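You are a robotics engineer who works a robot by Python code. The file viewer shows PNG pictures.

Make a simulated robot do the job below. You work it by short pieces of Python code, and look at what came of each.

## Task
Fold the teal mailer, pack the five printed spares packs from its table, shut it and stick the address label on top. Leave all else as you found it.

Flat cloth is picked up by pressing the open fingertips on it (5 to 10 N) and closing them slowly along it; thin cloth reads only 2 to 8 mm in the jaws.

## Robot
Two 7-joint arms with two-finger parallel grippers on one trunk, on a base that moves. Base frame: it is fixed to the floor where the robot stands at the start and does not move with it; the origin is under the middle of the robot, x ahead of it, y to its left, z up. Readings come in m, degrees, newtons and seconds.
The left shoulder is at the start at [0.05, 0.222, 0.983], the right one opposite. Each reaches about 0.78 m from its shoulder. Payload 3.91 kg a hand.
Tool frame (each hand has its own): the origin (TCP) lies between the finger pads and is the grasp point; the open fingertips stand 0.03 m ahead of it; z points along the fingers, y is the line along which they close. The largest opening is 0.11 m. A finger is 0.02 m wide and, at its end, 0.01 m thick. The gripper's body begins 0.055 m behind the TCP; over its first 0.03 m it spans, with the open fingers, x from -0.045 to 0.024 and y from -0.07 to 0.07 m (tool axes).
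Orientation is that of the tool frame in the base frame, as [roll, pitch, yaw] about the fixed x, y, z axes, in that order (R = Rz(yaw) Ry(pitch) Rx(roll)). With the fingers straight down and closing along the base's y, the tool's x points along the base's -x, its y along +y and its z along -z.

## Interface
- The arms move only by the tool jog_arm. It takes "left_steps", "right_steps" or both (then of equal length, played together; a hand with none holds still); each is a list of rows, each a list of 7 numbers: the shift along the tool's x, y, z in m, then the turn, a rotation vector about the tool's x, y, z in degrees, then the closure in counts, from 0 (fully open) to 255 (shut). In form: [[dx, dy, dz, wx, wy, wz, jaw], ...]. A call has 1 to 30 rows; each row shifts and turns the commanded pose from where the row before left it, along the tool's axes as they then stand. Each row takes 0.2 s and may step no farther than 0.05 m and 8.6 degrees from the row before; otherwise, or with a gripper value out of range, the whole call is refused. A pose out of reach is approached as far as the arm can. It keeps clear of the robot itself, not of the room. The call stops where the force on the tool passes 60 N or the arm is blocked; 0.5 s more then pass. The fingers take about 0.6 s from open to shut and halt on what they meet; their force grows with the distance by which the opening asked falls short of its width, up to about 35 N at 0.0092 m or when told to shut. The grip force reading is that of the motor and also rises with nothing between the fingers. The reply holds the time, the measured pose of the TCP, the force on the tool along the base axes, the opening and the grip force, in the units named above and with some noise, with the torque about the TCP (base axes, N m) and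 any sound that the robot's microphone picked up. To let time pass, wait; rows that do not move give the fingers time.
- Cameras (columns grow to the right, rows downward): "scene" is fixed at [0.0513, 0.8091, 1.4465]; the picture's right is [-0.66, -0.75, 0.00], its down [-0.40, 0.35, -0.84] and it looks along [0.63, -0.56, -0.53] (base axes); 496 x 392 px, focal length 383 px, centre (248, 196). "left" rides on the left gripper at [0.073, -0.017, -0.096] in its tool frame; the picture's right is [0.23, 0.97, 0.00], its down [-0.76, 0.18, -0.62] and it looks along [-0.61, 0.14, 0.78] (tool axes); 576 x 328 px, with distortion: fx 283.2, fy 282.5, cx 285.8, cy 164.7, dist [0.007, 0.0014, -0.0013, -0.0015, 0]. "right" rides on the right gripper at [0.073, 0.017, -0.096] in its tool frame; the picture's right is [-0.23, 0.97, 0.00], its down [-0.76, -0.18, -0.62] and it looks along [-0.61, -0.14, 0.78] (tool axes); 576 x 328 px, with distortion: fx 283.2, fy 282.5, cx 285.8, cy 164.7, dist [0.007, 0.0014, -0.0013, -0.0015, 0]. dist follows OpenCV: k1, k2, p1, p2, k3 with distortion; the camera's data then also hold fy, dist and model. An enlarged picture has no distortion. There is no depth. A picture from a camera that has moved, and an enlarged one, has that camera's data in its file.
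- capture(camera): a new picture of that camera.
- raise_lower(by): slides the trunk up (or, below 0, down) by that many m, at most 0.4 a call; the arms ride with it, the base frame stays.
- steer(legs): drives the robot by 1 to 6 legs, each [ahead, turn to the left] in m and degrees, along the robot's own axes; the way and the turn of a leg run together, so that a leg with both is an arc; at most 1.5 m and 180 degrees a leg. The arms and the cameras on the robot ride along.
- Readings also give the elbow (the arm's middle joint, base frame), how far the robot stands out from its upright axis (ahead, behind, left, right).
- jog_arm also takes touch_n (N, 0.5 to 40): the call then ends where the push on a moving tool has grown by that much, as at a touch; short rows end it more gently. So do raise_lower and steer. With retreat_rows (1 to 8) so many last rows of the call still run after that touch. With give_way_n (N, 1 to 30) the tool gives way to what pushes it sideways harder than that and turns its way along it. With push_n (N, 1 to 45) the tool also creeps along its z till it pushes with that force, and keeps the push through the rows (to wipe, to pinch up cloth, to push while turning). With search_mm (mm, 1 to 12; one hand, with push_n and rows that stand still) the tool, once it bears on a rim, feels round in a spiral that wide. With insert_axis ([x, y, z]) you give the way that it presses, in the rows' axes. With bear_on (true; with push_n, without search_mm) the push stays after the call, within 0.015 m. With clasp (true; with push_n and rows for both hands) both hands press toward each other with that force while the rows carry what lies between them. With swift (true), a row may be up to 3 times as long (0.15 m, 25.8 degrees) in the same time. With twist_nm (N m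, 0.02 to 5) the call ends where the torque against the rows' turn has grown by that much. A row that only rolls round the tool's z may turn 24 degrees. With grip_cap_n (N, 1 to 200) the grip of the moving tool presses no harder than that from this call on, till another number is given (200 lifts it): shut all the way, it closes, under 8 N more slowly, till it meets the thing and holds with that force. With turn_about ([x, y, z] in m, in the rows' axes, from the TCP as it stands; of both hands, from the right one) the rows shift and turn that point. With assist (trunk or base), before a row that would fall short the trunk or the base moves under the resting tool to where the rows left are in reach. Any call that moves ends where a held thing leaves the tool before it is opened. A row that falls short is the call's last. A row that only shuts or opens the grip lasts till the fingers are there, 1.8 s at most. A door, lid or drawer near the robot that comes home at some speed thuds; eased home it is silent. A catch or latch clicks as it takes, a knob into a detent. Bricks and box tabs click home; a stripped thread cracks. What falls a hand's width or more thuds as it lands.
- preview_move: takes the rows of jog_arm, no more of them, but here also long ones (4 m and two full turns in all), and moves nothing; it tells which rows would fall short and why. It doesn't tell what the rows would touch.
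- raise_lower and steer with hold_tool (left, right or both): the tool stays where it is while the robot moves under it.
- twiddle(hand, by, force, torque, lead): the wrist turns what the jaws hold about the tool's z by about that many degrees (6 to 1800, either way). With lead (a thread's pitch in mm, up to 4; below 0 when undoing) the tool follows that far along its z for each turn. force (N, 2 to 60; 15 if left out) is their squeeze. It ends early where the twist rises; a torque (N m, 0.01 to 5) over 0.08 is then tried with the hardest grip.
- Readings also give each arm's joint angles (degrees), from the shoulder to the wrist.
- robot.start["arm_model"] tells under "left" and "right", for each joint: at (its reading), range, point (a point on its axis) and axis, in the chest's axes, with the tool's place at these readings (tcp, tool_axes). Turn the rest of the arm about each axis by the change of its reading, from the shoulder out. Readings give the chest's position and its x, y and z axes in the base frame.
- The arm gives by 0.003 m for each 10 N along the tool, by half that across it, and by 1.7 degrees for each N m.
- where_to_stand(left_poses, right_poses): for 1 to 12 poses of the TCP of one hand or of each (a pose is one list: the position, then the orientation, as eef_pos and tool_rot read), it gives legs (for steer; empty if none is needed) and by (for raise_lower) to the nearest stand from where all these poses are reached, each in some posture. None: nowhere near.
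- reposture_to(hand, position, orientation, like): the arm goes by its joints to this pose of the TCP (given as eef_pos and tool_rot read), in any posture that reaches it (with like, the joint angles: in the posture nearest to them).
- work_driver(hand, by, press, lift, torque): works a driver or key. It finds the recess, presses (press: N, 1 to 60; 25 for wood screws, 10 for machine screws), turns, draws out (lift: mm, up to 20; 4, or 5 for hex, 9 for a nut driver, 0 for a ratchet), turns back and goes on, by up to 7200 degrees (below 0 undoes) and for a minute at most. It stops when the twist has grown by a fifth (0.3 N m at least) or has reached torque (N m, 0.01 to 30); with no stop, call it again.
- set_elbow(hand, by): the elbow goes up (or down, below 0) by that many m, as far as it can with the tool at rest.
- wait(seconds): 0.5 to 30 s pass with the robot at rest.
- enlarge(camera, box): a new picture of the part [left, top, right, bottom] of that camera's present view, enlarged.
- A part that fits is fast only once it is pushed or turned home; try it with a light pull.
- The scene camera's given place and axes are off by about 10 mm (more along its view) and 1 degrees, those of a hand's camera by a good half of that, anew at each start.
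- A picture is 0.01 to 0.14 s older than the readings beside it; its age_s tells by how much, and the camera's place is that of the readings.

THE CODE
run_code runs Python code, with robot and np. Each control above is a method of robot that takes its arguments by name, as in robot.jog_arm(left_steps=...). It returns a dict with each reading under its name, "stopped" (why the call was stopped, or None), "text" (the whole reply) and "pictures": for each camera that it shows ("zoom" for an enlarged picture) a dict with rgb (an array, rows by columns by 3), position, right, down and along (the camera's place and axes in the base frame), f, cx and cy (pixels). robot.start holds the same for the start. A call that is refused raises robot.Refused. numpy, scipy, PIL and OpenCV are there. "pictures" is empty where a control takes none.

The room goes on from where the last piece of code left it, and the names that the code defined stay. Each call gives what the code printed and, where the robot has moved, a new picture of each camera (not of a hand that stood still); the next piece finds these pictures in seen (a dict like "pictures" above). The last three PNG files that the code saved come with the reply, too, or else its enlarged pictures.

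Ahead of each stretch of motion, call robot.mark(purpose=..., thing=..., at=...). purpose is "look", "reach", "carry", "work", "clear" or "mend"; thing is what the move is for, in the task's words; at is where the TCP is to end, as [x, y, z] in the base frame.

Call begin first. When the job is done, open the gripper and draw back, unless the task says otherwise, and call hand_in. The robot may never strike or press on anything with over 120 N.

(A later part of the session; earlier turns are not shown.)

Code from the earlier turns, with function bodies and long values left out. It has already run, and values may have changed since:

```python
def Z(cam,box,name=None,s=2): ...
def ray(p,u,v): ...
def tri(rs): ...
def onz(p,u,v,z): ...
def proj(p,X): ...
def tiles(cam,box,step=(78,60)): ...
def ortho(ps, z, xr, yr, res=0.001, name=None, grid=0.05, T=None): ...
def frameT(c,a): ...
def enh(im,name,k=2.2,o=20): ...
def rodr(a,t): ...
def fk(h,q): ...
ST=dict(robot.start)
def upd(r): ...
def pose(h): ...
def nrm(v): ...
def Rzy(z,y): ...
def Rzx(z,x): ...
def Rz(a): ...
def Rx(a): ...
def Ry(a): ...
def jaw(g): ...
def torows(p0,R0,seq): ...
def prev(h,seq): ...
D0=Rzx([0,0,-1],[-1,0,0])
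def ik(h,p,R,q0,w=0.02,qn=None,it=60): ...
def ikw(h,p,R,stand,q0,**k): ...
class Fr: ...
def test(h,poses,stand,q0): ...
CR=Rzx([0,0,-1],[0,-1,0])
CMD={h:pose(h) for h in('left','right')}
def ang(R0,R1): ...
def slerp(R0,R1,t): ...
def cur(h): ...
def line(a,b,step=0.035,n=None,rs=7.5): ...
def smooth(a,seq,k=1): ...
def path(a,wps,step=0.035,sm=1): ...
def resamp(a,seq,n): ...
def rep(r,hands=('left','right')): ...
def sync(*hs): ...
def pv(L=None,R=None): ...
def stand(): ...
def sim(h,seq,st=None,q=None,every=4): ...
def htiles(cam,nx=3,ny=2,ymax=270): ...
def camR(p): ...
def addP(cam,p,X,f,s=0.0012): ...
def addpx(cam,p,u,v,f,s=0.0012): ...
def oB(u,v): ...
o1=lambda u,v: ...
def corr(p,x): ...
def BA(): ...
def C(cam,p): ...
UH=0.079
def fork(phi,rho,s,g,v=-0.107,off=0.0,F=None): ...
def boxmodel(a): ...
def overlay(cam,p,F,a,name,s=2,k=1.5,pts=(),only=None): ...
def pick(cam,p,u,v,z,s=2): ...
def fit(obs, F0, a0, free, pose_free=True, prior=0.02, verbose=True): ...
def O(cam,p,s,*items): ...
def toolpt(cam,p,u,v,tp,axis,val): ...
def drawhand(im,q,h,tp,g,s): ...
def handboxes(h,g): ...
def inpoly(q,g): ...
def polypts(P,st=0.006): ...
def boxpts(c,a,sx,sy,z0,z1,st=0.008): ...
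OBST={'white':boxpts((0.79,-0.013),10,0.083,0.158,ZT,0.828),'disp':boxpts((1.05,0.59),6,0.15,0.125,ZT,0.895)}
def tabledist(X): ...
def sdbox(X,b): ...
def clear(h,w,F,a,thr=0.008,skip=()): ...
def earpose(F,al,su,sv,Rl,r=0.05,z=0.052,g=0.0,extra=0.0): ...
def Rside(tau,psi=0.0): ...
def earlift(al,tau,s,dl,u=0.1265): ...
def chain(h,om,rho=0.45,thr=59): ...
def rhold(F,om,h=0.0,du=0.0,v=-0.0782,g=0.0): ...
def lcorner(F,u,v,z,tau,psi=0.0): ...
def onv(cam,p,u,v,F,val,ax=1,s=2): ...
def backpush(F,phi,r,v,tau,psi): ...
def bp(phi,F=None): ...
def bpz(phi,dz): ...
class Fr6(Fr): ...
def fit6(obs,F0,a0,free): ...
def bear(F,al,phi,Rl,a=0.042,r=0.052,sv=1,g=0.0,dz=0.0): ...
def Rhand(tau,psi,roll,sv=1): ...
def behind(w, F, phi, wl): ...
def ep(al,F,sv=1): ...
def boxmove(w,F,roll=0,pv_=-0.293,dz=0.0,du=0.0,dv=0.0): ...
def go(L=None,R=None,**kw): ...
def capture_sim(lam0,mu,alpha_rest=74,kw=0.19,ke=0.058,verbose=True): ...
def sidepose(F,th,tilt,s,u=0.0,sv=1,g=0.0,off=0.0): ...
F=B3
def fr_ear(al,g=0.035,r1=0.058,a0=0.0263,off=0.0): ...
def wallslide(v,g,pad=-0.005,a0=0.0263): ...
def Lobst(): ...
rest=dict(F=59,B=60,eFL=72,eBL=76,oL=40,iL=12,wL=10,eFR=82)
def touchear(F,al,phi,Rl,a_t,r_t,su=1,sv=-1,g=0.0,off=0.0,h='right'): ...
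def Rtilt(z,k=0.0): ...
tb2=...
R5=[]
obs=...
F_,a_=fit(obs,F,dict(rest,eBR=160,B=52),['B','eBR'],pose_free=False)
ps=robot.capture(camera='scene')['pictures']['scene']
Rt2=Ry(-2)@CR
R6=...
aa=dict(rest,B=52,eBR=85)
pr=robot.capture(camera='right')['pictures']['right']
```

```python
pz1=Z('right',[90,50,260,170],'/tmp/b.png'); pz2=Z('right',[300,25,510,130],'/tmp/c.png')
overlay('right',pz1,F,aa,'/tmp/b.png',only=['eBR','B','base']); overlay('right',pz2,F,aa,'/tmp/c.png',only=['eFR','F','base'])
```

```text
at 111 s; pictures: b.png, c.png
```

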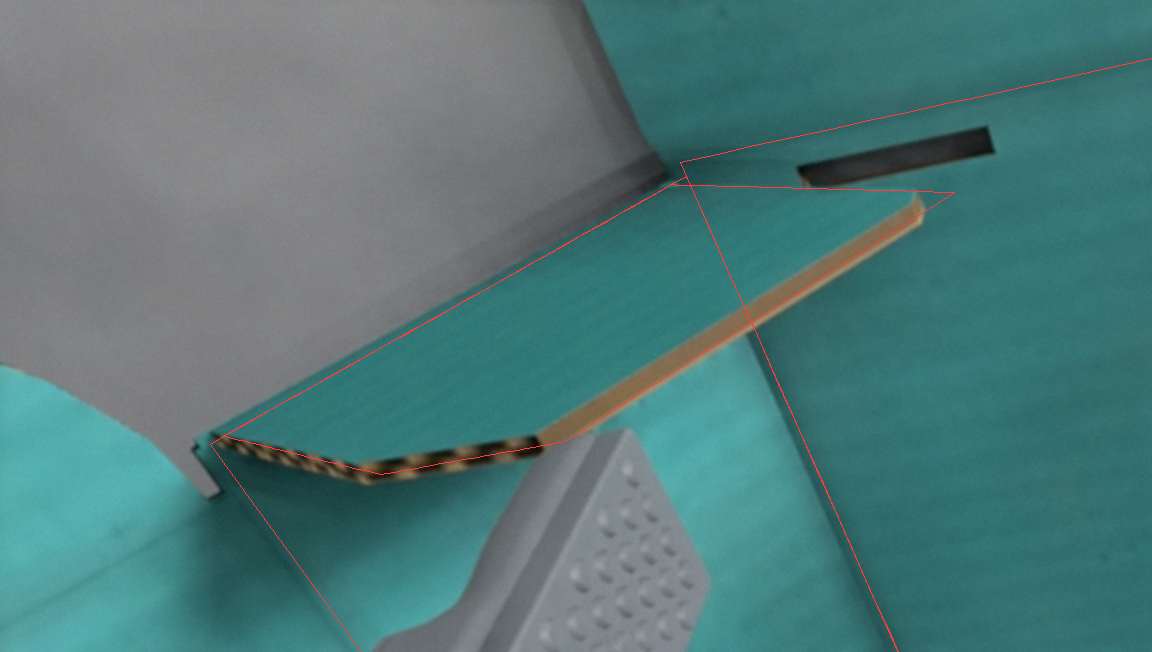

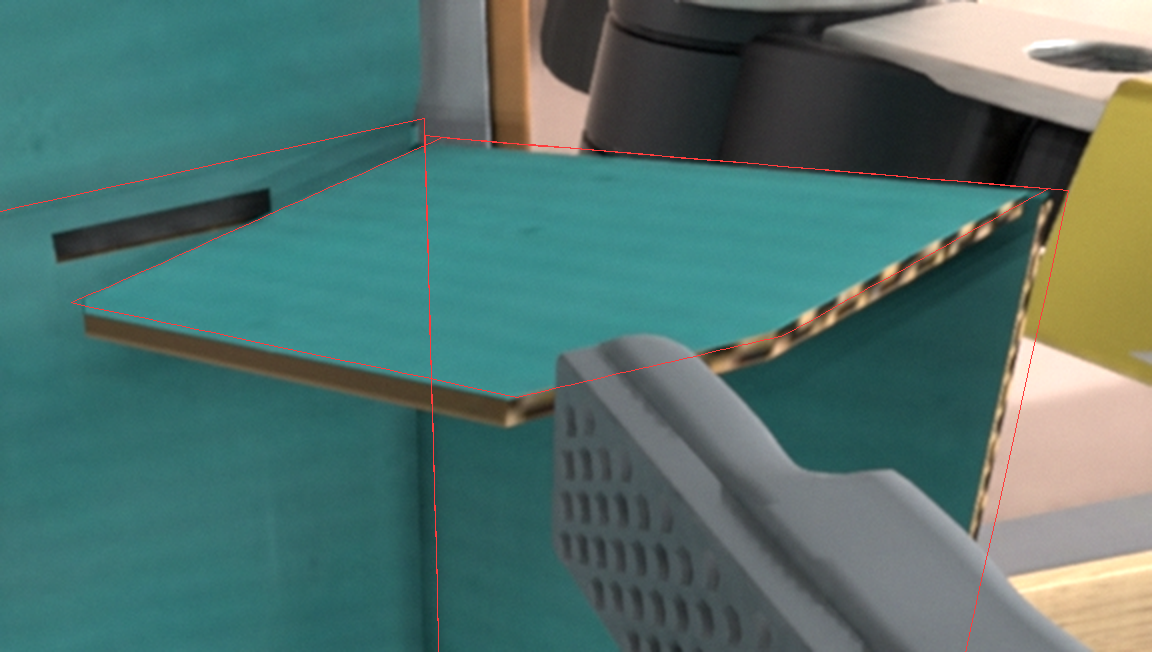

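```python
obs=O('right',pz1,2,(541,444,('eBR',2)),(370,474,('eBR',3)),(220,441,('eBR',4)),(750,308,('eBR',1,2)),(900,214,('eBR',1,2)),(896,159,(0.0418,-0.1164,0.003)))+O('right',pz2,2,(510,411,('eFR',2)),(780,342,('eFR',3)),(1020,207,('eFR',3,4)),(90,326,('eFR',1,2)),(162,224,(-0.0418,-0.1164,0.003)),(1010,360,('F',1,2)))
F_,a_=fit(obs,F,aa,['B','eBR','F','eFR'],prior=0.004)
M=boxmodel(a_)
for k in ('eFR','eBR'): print(k,np.round(F.inv(M[k]@F_.R.T+F_.c),4))
p,R=pose('right'); print('tip',F.inv(p+0.03*R[:,2]),np.round(F.R.T@R,3))
```

```text
pose [0.6445 0.3572 4.5529] {'F': 47.3, 'B': 51.8, 'eFL': 71, 'eBL': 76, 'oL': 37, 'iL': 1, 'wL': 10, 'eFR': 85.6, 'eBR': 84.0} res mm [-0.1  0.7  0.4 -0.5  0.3 -0.5 -0.2 -0.1 -0.2 -0.2 -0.1 -0.1  0.4 -0.3 -0.5 -0.4 -0.1 -0.1 -0.9]
eFR [[-0.0794 -0.1195  0.0037]
 [-0.0251 -0.1251  0.0537]
 [-0.0672 -0.1252  0.0993]
 [-0.0936 -0.1233  0.0926]
 [-0.1323 -0.1195  0.061 ]]
eBR [[ 0.0825 -0.1193  0.0039]
 [ 0.0247 -0.1271  0.0494]
 [ 0.063  -0.1271  0.0981]
 [ 0.0898 -0.1246  0.0935]
 [ 0.1308 -0.1193  0.0652]]
tip [-0.013  -0.1287  0.1136] [[-0.002 -0.999  0.045]
 [-1.     0.002 -0.   ]
 [-0.    -0.045 -0.999]]
at 111 s; pictures: none, as the robot has not moved
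```

```python
c0=np.array([0.065,0.074]); c1=np.array([0.078,0.05]); cd=nrm(c1-c0); TW=0.009
def earpt(phi,d,al=85):
    # pad corner (|u|,z) of a fingertip that sticks on the chamfer
    f=np.radians(phi)
    def W(c): r=c[1]*np.sin(np.radians(al)); return np.array([UH+c[0]*np.cos(f)-r*np.sin(f),0.0015+c[0]*np.sin(f)+r*np.cos(f)])
    return W(c0+d*cd) if phi<61.6 else W(c0+(d+TW)*cd)-[TW,0]
def earhold(F,pF,pB,dF=0.007,dB=0.007,v=-0.1255,du=0.001,dz=0.0,g=None,tilt=None):
    A=earpt(pF,dF)*[-1,1]; B=earpt(pB,dB)
    if g is not None: t=np.radians(tilt); B=A+g*np.array([np.cos(t),np.sin(t)])
    D=B-A; t=np.degrees(np.arctan2(D[1],D[0])); c=(A+B)/2
    return F.tip([c[0]+du,v,c[1]+dz],Ry(-t)@CR,float(np.linalg.norm(D))),t
for pF in (47.3,55,62,66,68,70,72): print(pF,earpt(pF,.007),earhold(F,pF,51.8)[0][2],earhold(F,pF,51.8)[1])
for p_ in (51.8,60,66,72,80,86,90,92): print(p_,earpt(p_,.007))
```

```text
47.3 [0.0757 0.0976] 0.14381668203137726 -0.22202841982680302
55 [0.0628 0.0962] 0.13097785022422323 0.3302115770836014
62 [0.0514 0.0936] 0.11957005826512052 1.604440764406593
66 [0.045  0.0921] 0.11324536399300762 2.4653655589610497
68 [0.0418 0.0912] 0.11014575425285854 3.018002614385548
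70 [0.0387 0.0902] 0.10709813549445661 3.659781808647526
72 [0.0357 0.089 ] 0.1041109477604438 4.396755342042827
51.8 [0.0681 0.097 ]
60 [0.0546 0.0945]
66 [0.045  0.0921]
72 [0.0357 0.089 ]
80 [0.0238 0.0834]
86 [0.0155 0.0781]
90 [0.0103 0.0741]
92 [0.0078 0.072 ]
at 111 s; pictures: none, as the robot has not moved
```

```python
dr=[earhold(F,pF,0,g=0.11,tilt=2.8)[0] for pF in (47.3,51,56,61,65,68.5)]
land=earhold(F,47.3,0,g=0.11,tilt=2.8,dz=0.002)[0]
robot.mark(purpose='work',thing='teal mailer, draw the front and back walls up by their right ears',at=[float(x) for x in dr[-1][0]])
r=go(None,[land,land])
r=go(None,dr,push_n=7)
pr=robot.capture(camera='right')['pictures']['right']; overlay('right',pr,F,dict(a_,F=68),'/tmp/a.png')
```

```text
t 111.3 stopped: None
  right tcp [0.6306 0.229  0.9307] tipB [-0.0205 -0.1261  0.1003] dev mm [-1.1 -0.7 -2. ] deg 0.7 gap 0.1094 gF 0.0
      F_B [-0.  -0.4  1. ] T_B [0.   0.01 0.01] q [ 105.    4. -113.   98.   99.  -66.  -11.] elb [ 0.56 -0.03  1.23]
  >> right joints allow a turn about the tool's z of: [210.0, -160.0]
t 113.0 stopped: None
  right tcp [0.666  0.2324 0.9259] tipB [ 0.0152 -0.1255  0.0955] dev mm [-0.2 -0.   1.8] deg 1.0 gap 0.1094 gF 0.0
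      F_B [-0.6 -1.7  7. ] T_B [-0.01 -0.28 -0.03] q [ 102.    2. -113.   89.   99.  -67.  -17.] elb [ 0.57 -0.02  1.22]
  >> right joints allow a turn about the tool's z of: [210.0, -150.0]
at 113 s; pictures: scene, right, a.png
```

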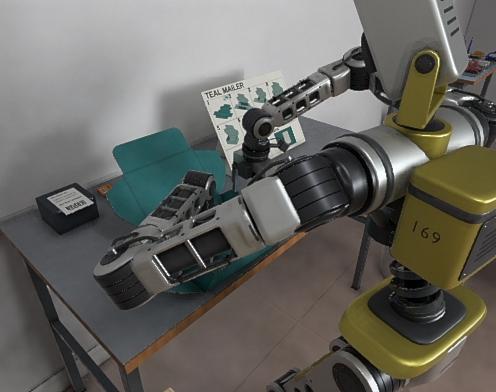

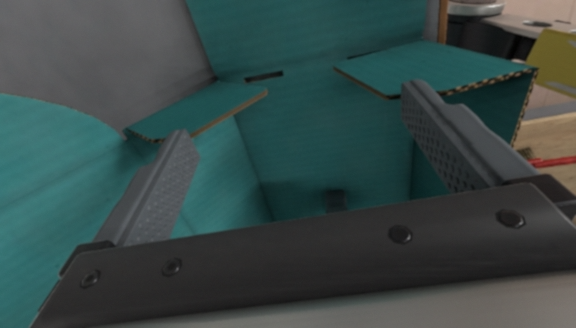

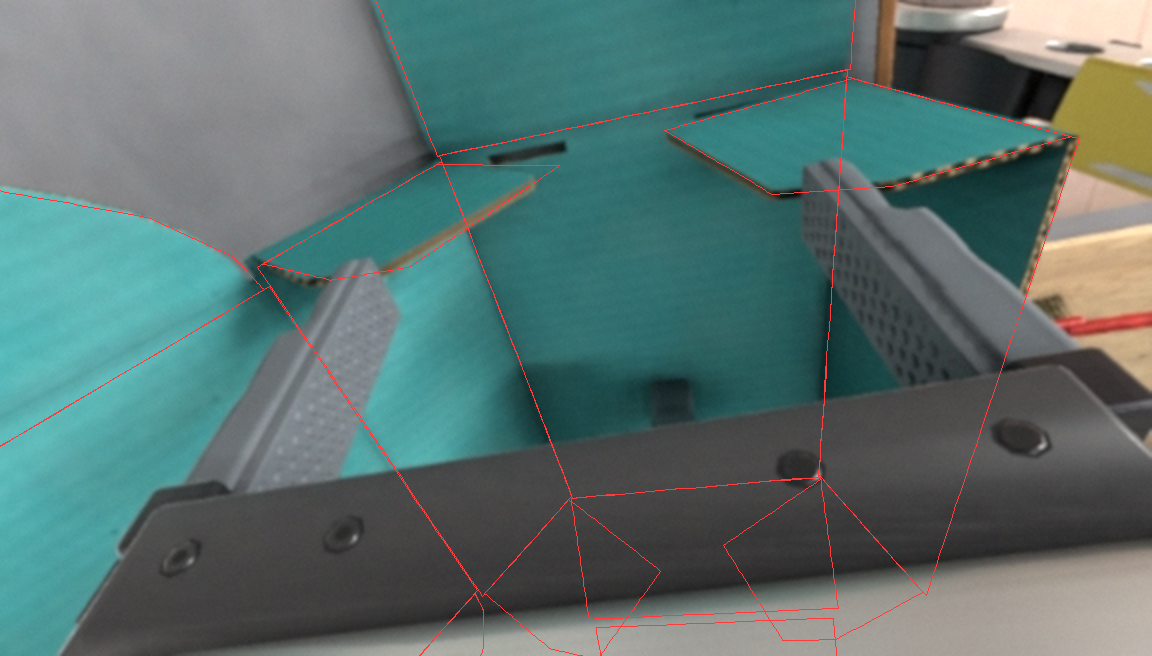

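```python
pz1=Z('right',[110,60,280,170],None); pz2=Z('right',[325,25,545,130],None)
aa=dict(a_,F=68,B=49)
overlay('right',pz1,F,aa,'/tmp/b.png',only=['eBR','B','base']); overlay('right',pz2,F,aa,'/tmp/c.png',only=['eFR','F','base'])
p,R=pose('right'); Rl=F.R.T@R; t=F.inv(p+0.03*R[:,2]); print('pads',t+0.0547*Rl[:,1],t-0.0547*Rl[:,1],'tilt',np.degrees(np.arcsin(-Rl[2,1])))
```

```text
pads [-0.0394 -0.1254  0.0919] [ 0.0698 -0.1256  0.0991] tilt 3.800000000000024
at 113 s; pictures: b.png, c.png
```

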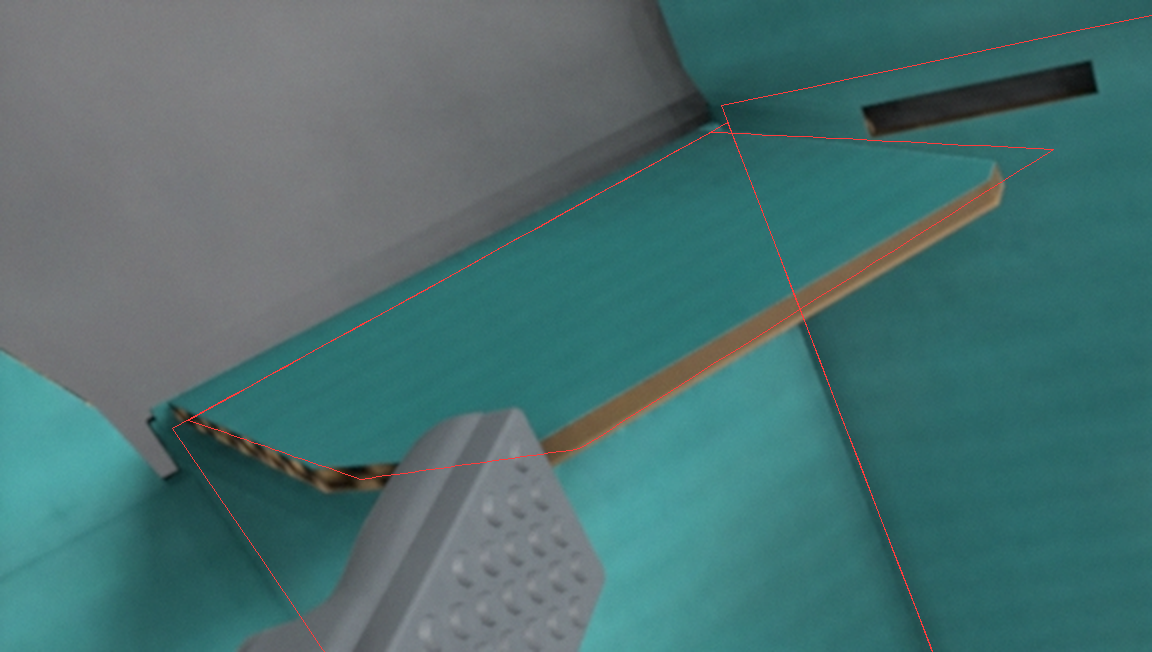

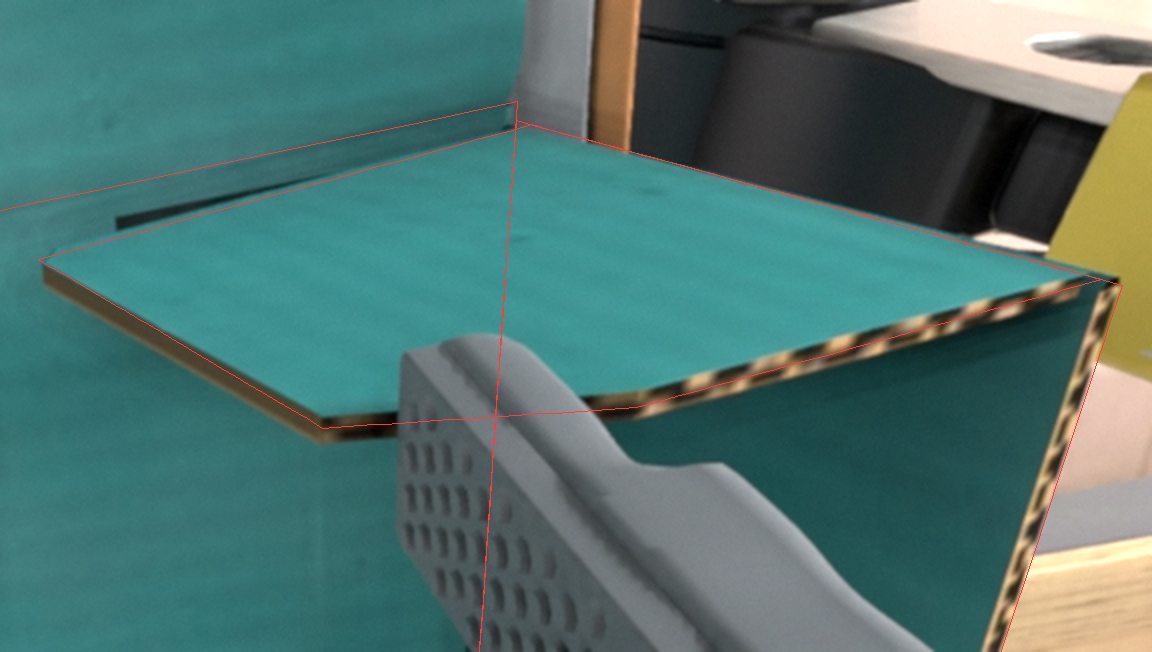

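```python
def hold2(pF,pB,N,dt=-0.7):
    A=earpt(pF,0.0075)*[-1,1]; B=earpt(pB,0.0015); D=B-A; t=np.degrees(np.arctan2(D[1],D[0]))+dt; c=(A+B)/2
    return F.tip([c[0]+0.0012,-0.1255,c[1]+0.0005-0.0003*N],Ry(-t)@CR,min(0.11,float(np.linalg.norm(D))))
Rc=[hold2(68.5,47.5,11),hold2(69,50.5,13),hold2(69.5,53.5,14),hold2(70,57,14),hold2(70.5,60.5,14),hold2(71,64,14),hold2(71.5,67,14),hold2(72,70,14)]
Rc[0]=(Rc[0][0],Rc[0][1],0.11)
for w in Rc: print(np.round(F.inv(w[0]+0.03*w[1][:,2]),4),round(w[2],4))
r=go(None,Rc)
pr=robot.capture(camera='right')['pictures']['right']; overlay('right',pr,F,dict(a_,F=72,B=70),'/tmp/a.png')
```

```text
[ 0.0154 -0.1255  0.0921] 0.11
[ 0.0133 -0.1255  0.0911] 0.106
[ 0.0111 -0.1255  0.0902] 0.1001
[ 0.0086 -0.1255  0.0894] 0.0935
[ 0.0061 -0.1255  0.0885] 0.0869
[ 0.0037 -0.1255  0.0875] 0.0804
[ 0.0017 -0.1255  0.0866] 0.0749
[-0.0002 -0.1255  0.0855] 0.0695
t 114.8 stopped: None
  right tcp [0.6535 0.2308 0.9214] tipB [ 0.0008 -0.126   0.0909] dev mm [ 0.6 -0.6  5.4] deg 1.0 gap 0.069 gF 0.1
      F_B [ 1.4 -2.1 13.4] T_B [-0.08  0.08  0.03] q [ 101.    2. -112.   89.  101.  -68.  -18.] elb [ 0.57 -0.03  1.21]
  >> right joints allow a turn about the tool's z of: [210.0, -150.0]
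at 115 s; pictures: scene, right, a.png
```

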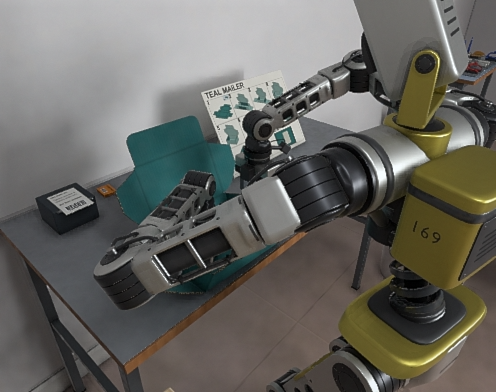

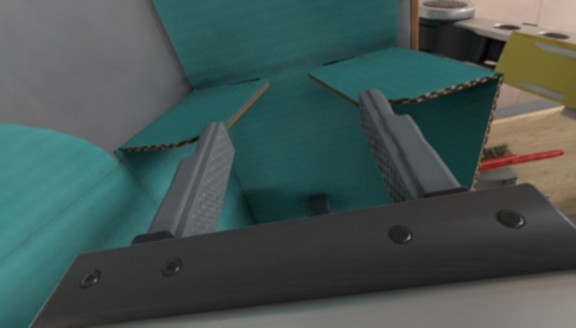

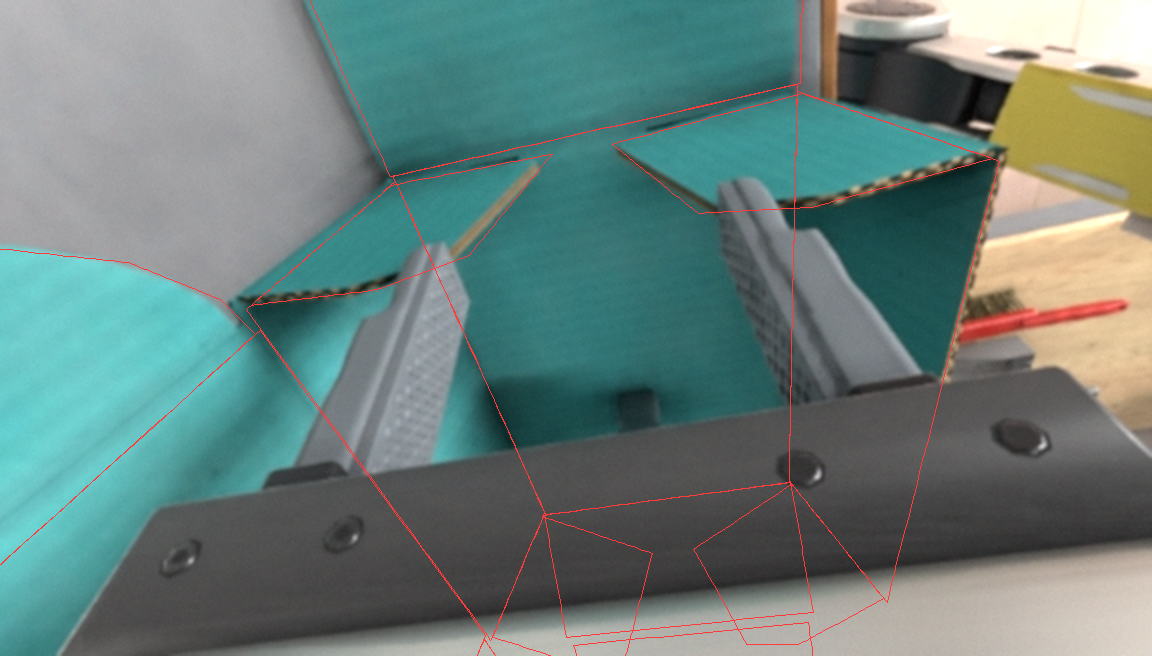

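```python
pz1=Z('right',[110,70,280,170],None); pz2=Z('right',[300,35,520,135],None)
aa=dict(a_,F=71,B=67,eFR=84,eBR=82)
overlay('right',pz1,F,aa,'/tmp/b.png',only=['eBR','B','base']); overlay('right',pz2,F,aa,'/tmp/c.png',only=['eFR','F','base'])
p,R=pose('right'); Rl=F.R.T@R; t=F.inv(p+0.03*R[:,2]); print('pads',t+0.0345*Rl[:,1],t-0.0345*Rl[:,1],'tilt',np.degrees(np.arcsin(-Rl[2,1])))
```

```text
pads [-0.0337 -0.1259  0.0907] [ 0.0353 -0.126   0.0912] tilt 0.3999945168098985
at 115 s; pictures: b.png, c.png
```

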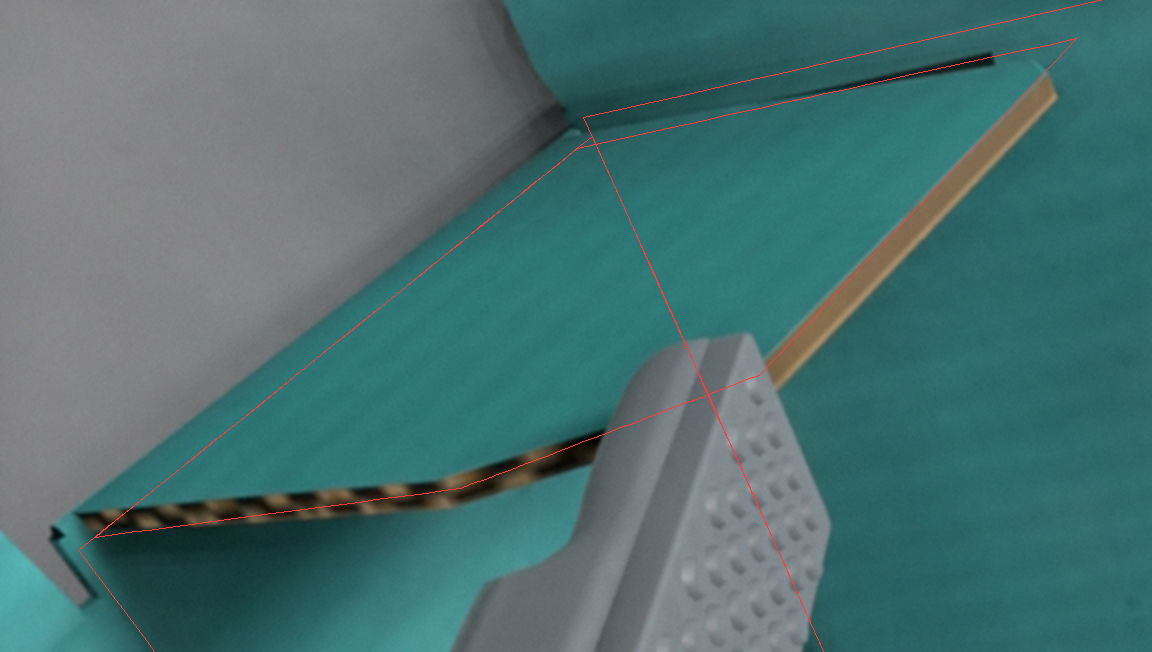

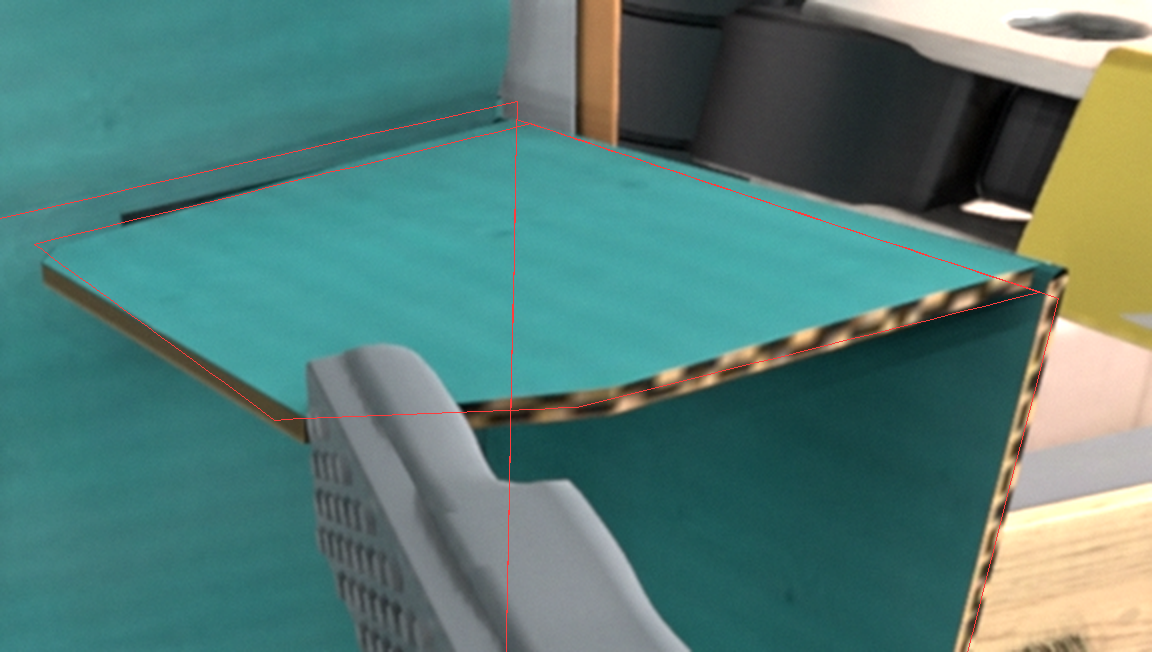

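```python
state=dict(a_,F=68,B=67,eFR=84,eBR=82)
def panel(o,i,sv=1):
    d=lambda x:np.array([0,sv*np.cos(np.radians(x)),np.sin(np.radians(x))])
    h1=np.array([0,sv*0.1225,0.0015])+0.084*d(o); h2=h1+0.0055*d(o+i/2)
    return h1,h2,d(o+i),d(o+i-90)   # hinges, direction, outer normal
def sidec(F,o,i,c,tilt,g,sv=1,u=0.0,off=0.0):
    Rl=Rx(-sv*tilt)@D0; z=Rl[:,2]; yo=sv*Rl[:,1]; h1,h2,w,n=panel(o,i,sv)
    if o+i<90-tilt: cc=h2+0.081*w+0.0015*n+(0.081-c)*z+(0.005+off)*yo
    else: cc=h2+c*w+(0.0065+off)*n
    return F.tip(cc+(0.005+g/2)*yo+0.005*z+[u,0,0],Rl,g)
G=0.06
tb3=[(37,1,.060,32),(42,3,.060,32),(49,6,.060,31),(56,9,.061,30),(64,13,.061,29),(72,17,.060,28),(79,21,.059,27),(85,24,.058,26)]
L2=[sidec(F,o,i,c,t,G) for o,i,c,t in tb3]
hook0=sidec(F,37,1,0.094,32,G,off=0.010); hook1=sidec(F,37,1,0.066,32,G,off=0.005)
tipof=lambda w:np.round(F.inv(w[0]+0.03*w[1][:,2]),3)
print(tipof(hook0),tipof(hook1))
Lw=[F.tip([0,0.06,0.05],D0,G)+(0.025,),F.tip([0,0.075,0.115],Rx(-4)@D0,G),F.tip([0,0.16,0.142],Rx(-14)@D0,G)+(0.045,),F.tip([0,0.285,0.132],Rx(-28)@D0,G)+(0.045,),hook0+(0.025,),hook1+(0.02,)]
L1=path('left',Lw)
del OBST['Lhand']
for w in L1: print(tipof(w),clear('left',w,F,state,thr=0.015))
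for w,(o,i,c,t) in zip(L2,tb3): print(o,i,tipof(w),clear('left',w,F,dict(state,oL=o,iL=i),thr=0.015))
sim('left',L1+L2,every=3); pv(L1+L2)
```

```text
[0.    0.305 0.084] [-0.     0.286  0.063]
[-0.     0.06   0.029] []
[-0.     0.062  0.053] []
[0.    0.067 0.082] []
[0.    0.08  0.109] []
[0.    0.103 0.124] []
[-0.     0.132  0.133] []
[-0.     0.163  0.139] []
[-0.     0.202  0.138] []
[0.    0.243 0.135] []
[-0.     0.276  0.129] []
[-0.     0.292  0.116] []
[0.    0.299 0.1  ] ['tip-/iL 14.5']
[0.    0.301 0.086] ['tip-/iL 7.6']
[-0.     0.296  0.074] ['tip-/iL 7.2']
[-0.     0.286  0.063] ['tip-/iL 4.7', 'fin-/iL 5.6']
37 1 [0.    0.279 0.061] ['tip-/iL -0.3', 'fin-/iL -0.5']
42 3 [0.    0.267 0.074] ['tip-/iL -0.2', 'fin-/iL -0.3']
49 6 [0.    0.25  0.092] ['tip-/iL -0.1', 'fin-/iL -0.1']
56 9 [0.    0.232 0.107] ['tip-/iL -0.1', 'fin-/iL 1.6']
64 13 [-0.     0.209  0.119] ['tip-/iL -0.4', 'fin-/iL 3.9']
72 17 [-0.     0.185  0.126] ['tip-/iL -0.5', 'fin-/iL 7.2']
79 21 [-0.     0.164  0.128] ['tip-/iL -0.5', 'fin-/iL 10.9']
85 24 [0.    0.146 0.128] ['tip-/iL -0.2', 'fin-/iL 14.1']
   0 e=0.000 [ 43.  55. -58. 118.  64. -94.  66.] elb [0.48 0.66 1.04] d=0.33
   3 e=0.000 [ 48.  63. -49. 124.  78. -98.  64.] elb [0.47 0.69 1.07] d=0.31
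   6 e=0.000 [ 39.  88. -40. 120.  99. -80.  41.] elb [0.39 0.73 1.15] d=0.33
   9 e=0.000 [ 34. 103. -52.  99. 127. -69.  -1.] elb [0.34 0.74 1.21] d=0.41
   12 e=0.000 [ 33.  99. -59.  89. 134. -68. -13.] elb [0.35 0.74 1.2 ] d=0.45
   15 e=0.000 [ 32.  97. -61.  92. 132. -63. -11.] elb [0.36 0.74 1.18] d=0.44
   18 e=0.000 [ 34. 100. -54. 104. 126. -63.   4.] elb [0.35 0.74 1.2 ] d=0.39
   21 e=0.000 [ 35.  95. -46. 115. 114. -66.  25.] elb [0.36 0.74 1.18] d=0.35
   22 e=0.000 [ 36.  92. -44. 117. 109. -67.  31.] elb [0.37 0.74 1.17] d=0.34
23 rows: every row is in reach
at 115 s; pictures: scene
```

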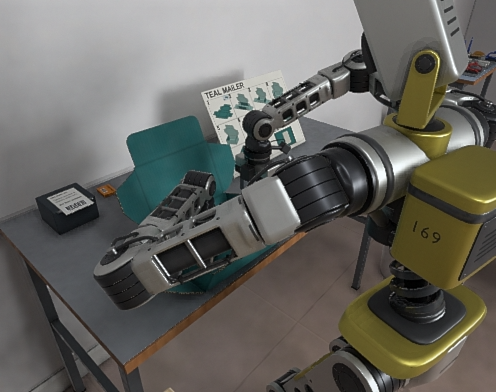

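```python
CMD['left']=(CMD['left'][0]-[0,0,0.007],CMD['left'][1])
L1=path('left',Lw[:-1])
robot.mark(purpose='reach',thing='teal mailer, left side wall',at=[float(x) for x in L1[-1][0]])
r=go(L1,[hold2(72,70,21)])
pl=robot.capture(camera='left')['pictures']['left']; overlay('left',pl,F,state,'/tmp/a.png')
pr=robot.capture(camera='right')['pictures']['right']; overlay('right',pr,F,state,'/tmp/b.png')
```

```text
t 117.7 stopped: None
  left tcp [0.6185 0.6754 0.9063] tipB [0.0006 0.3039 0.0804] dev mm [ 0.7 -1.4 -4. ] deg 0.2 gap 0.06 gF 0.0
      F_B [ 0.5  0.6 -0.5] T_B [-0.01 -0.01 -0.03] q [ 33.  98. -60.  88. 134. -68. -14.] elb [0.35 0.74 1.19]
  right tcp [0.6534 0.2313 0.9213] tipB [ 0.0008 -0.1256  0.0908] dev mm [ 0.5 -0.1  7.4] deg 0.9 gap 0.0683 gF 0.1
      F_B [ 0.5 -0.6 18.3] T_B [-0.08  0.1   0.02] q [ 101.    2. -112.   90.  101.  -68.  -18.] elb [ 0.57 -0.03  1.21]
  >> left joints allow a turn about the tool's z of: [160.0, -190.0] | right joints allow a turn about the tool's z of: [210.0, -150.0]
at 118 s; pictures: scene, left, a.png, b.png
```

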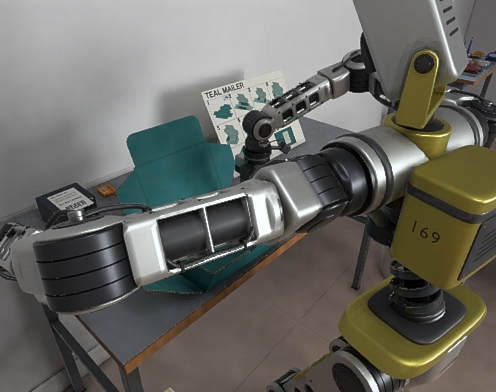

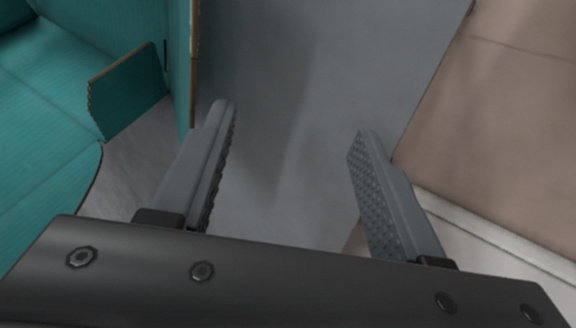

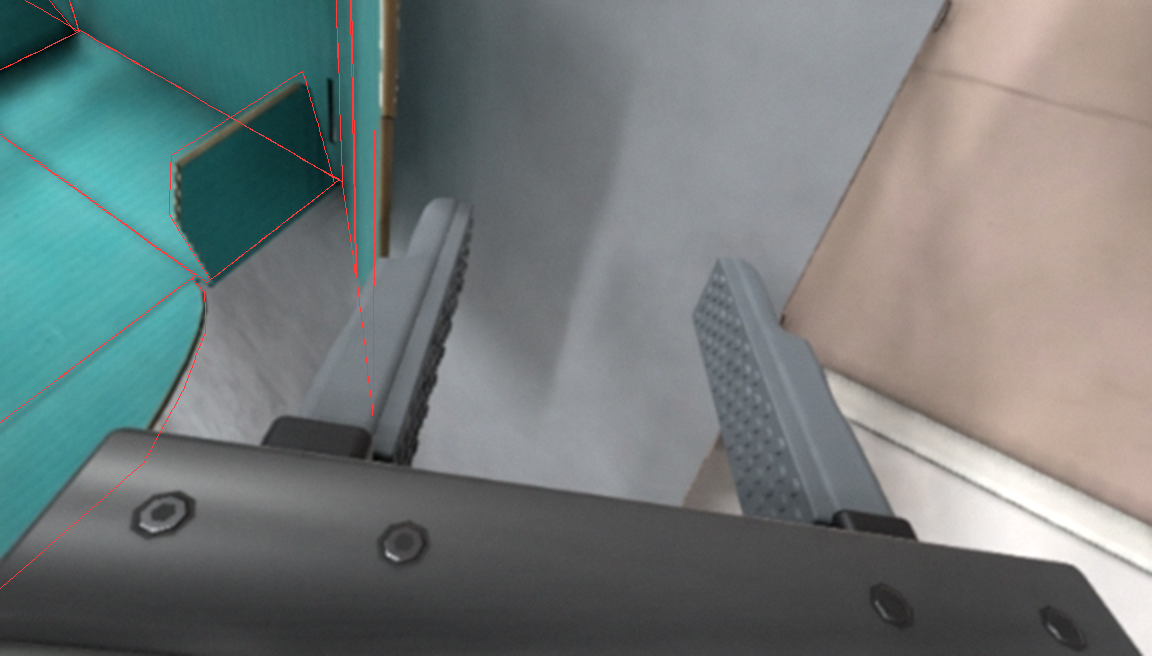

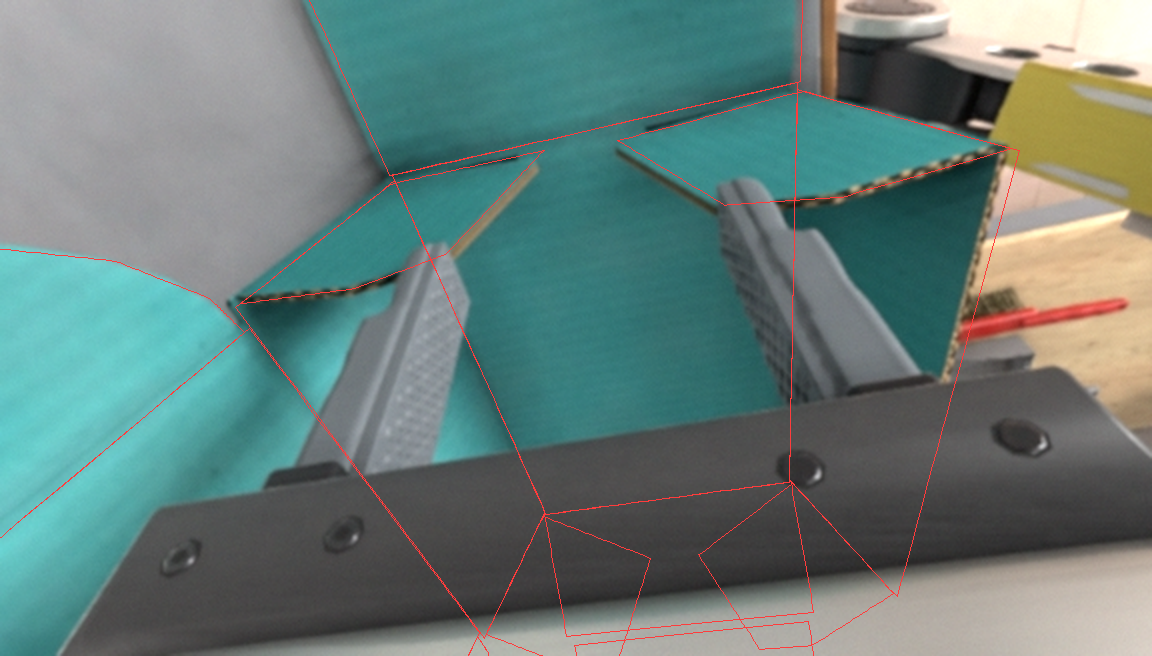

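```python
CMD['left']=(CMD['left'][0]-[0,0,0.003],CMD['left'][1])
robot.mark(purpose='work',thing='teal mailer, left side wall',at=[float(x) for x in L2[-1][0]])
r=go(line(cur('left'),hook1,n=2)+L2)
st2=dict(state,oL=85,iL=24,eFL=86,eBL=86)
pl=robot.capture(camera='left')['pictures']['left']; overlay('left',pl,F,st2,'/tmp/a.png')
pr=robot.capture(camera='right')['pictures']['right']; overlay('right',pr,F,st2,'/tmp/b.png')
print(ST['right_ft_force'],ST['right_torque'])
```

```text
t 120.1 stopped: None
  left tcp [0.632  0.513  0.9536] tipB [0.0014 0.1439 0.1261] dev mm [ 1.5 -1.8 -1.6] deg 0.3 gap 0.0597 gF 0.0
      F_B [ 1.2  0.3 -0.4] T_B [ 0.02 -0.01  0.01] q [ 36.  91. -44. 117. 108. -67.  32.] elb [0.38 0.74 1.16]
  >> left joints allow a turn about the tool's z of: [200.0, -140.0]
[-0.2, -2.0, 17.5] [-0.1, 0.06, -0.03]
at 120 s; pictures: scene, left, a.png, b.png
```

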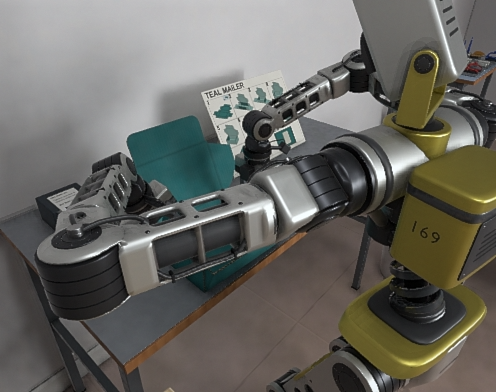

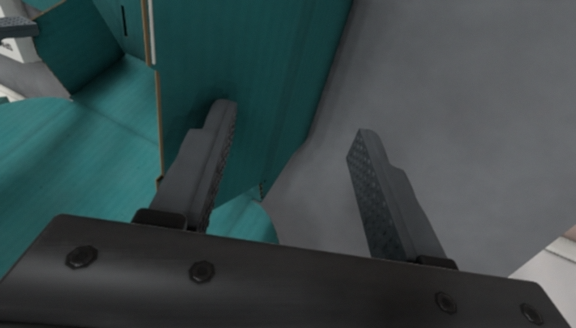

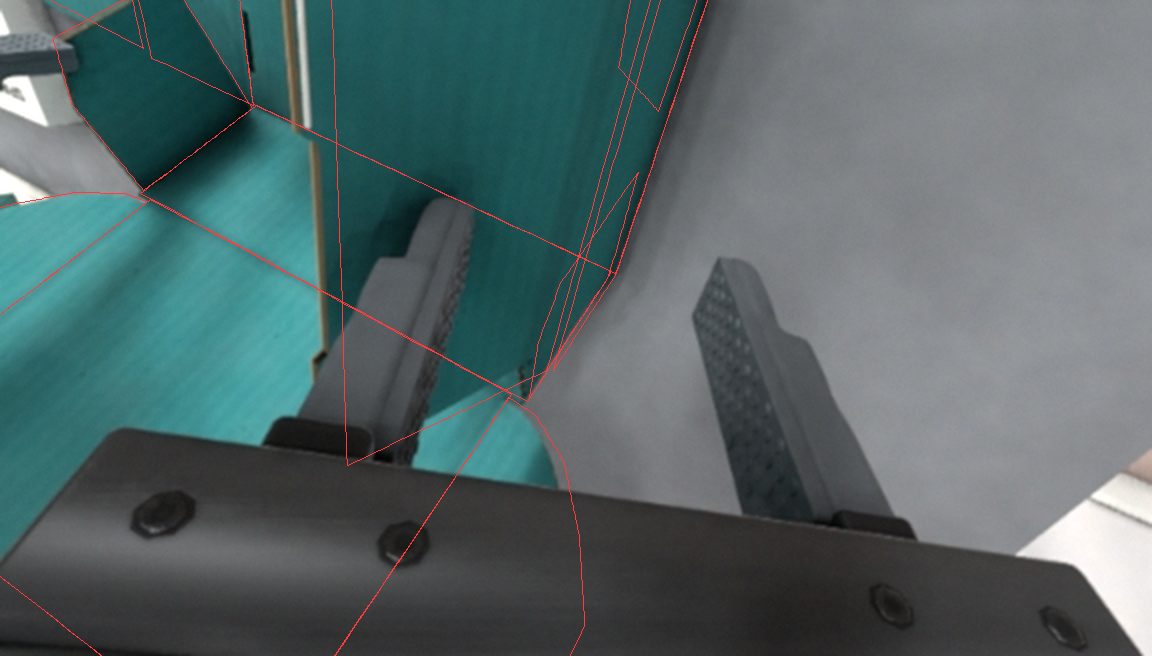

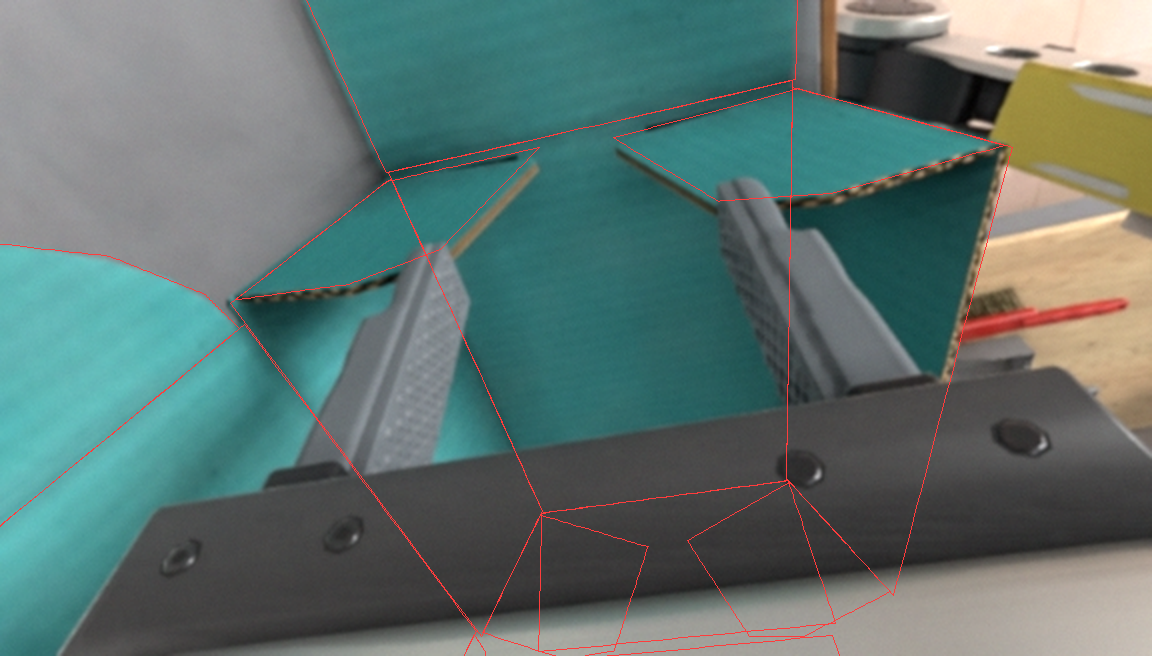

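```python
pz=Z('left',[190,110,350,240],'/tmp/b.png')
obs=O('left',pl,2,(315,145,('iL',2,3)),(323,345,('iL',2,3)),(428,418,('iL',1,2)),(519,367,('iL',1)))
F_,a4=fit(obs,F,st2,['oL','iL'],pose_free=False)
overlay('left',pz,F,a4,'/tmp/a.png',only=['oL','iL','eBL','B','wL'])
pz2=Z('scene',[150,240,270,320],None); overlay('scene',pz2,F,a4,'/tmp/c.png',only=['F','base','eFL','oL','iL'])
```

```text
pose [0.643  0.3565 4.5   ] {'F': 68, 'B': 67, 'eFL': 86, 'eBL': 86, 'oL': 91.9, 'iL': 11.4, 'wL': 10, 'eFR': 84, 'eBR': 82} res mm [ 0.2  1.   1.2 -0.4  3.6]
at 120 s; pictures: b.png, a.png, c.png
```

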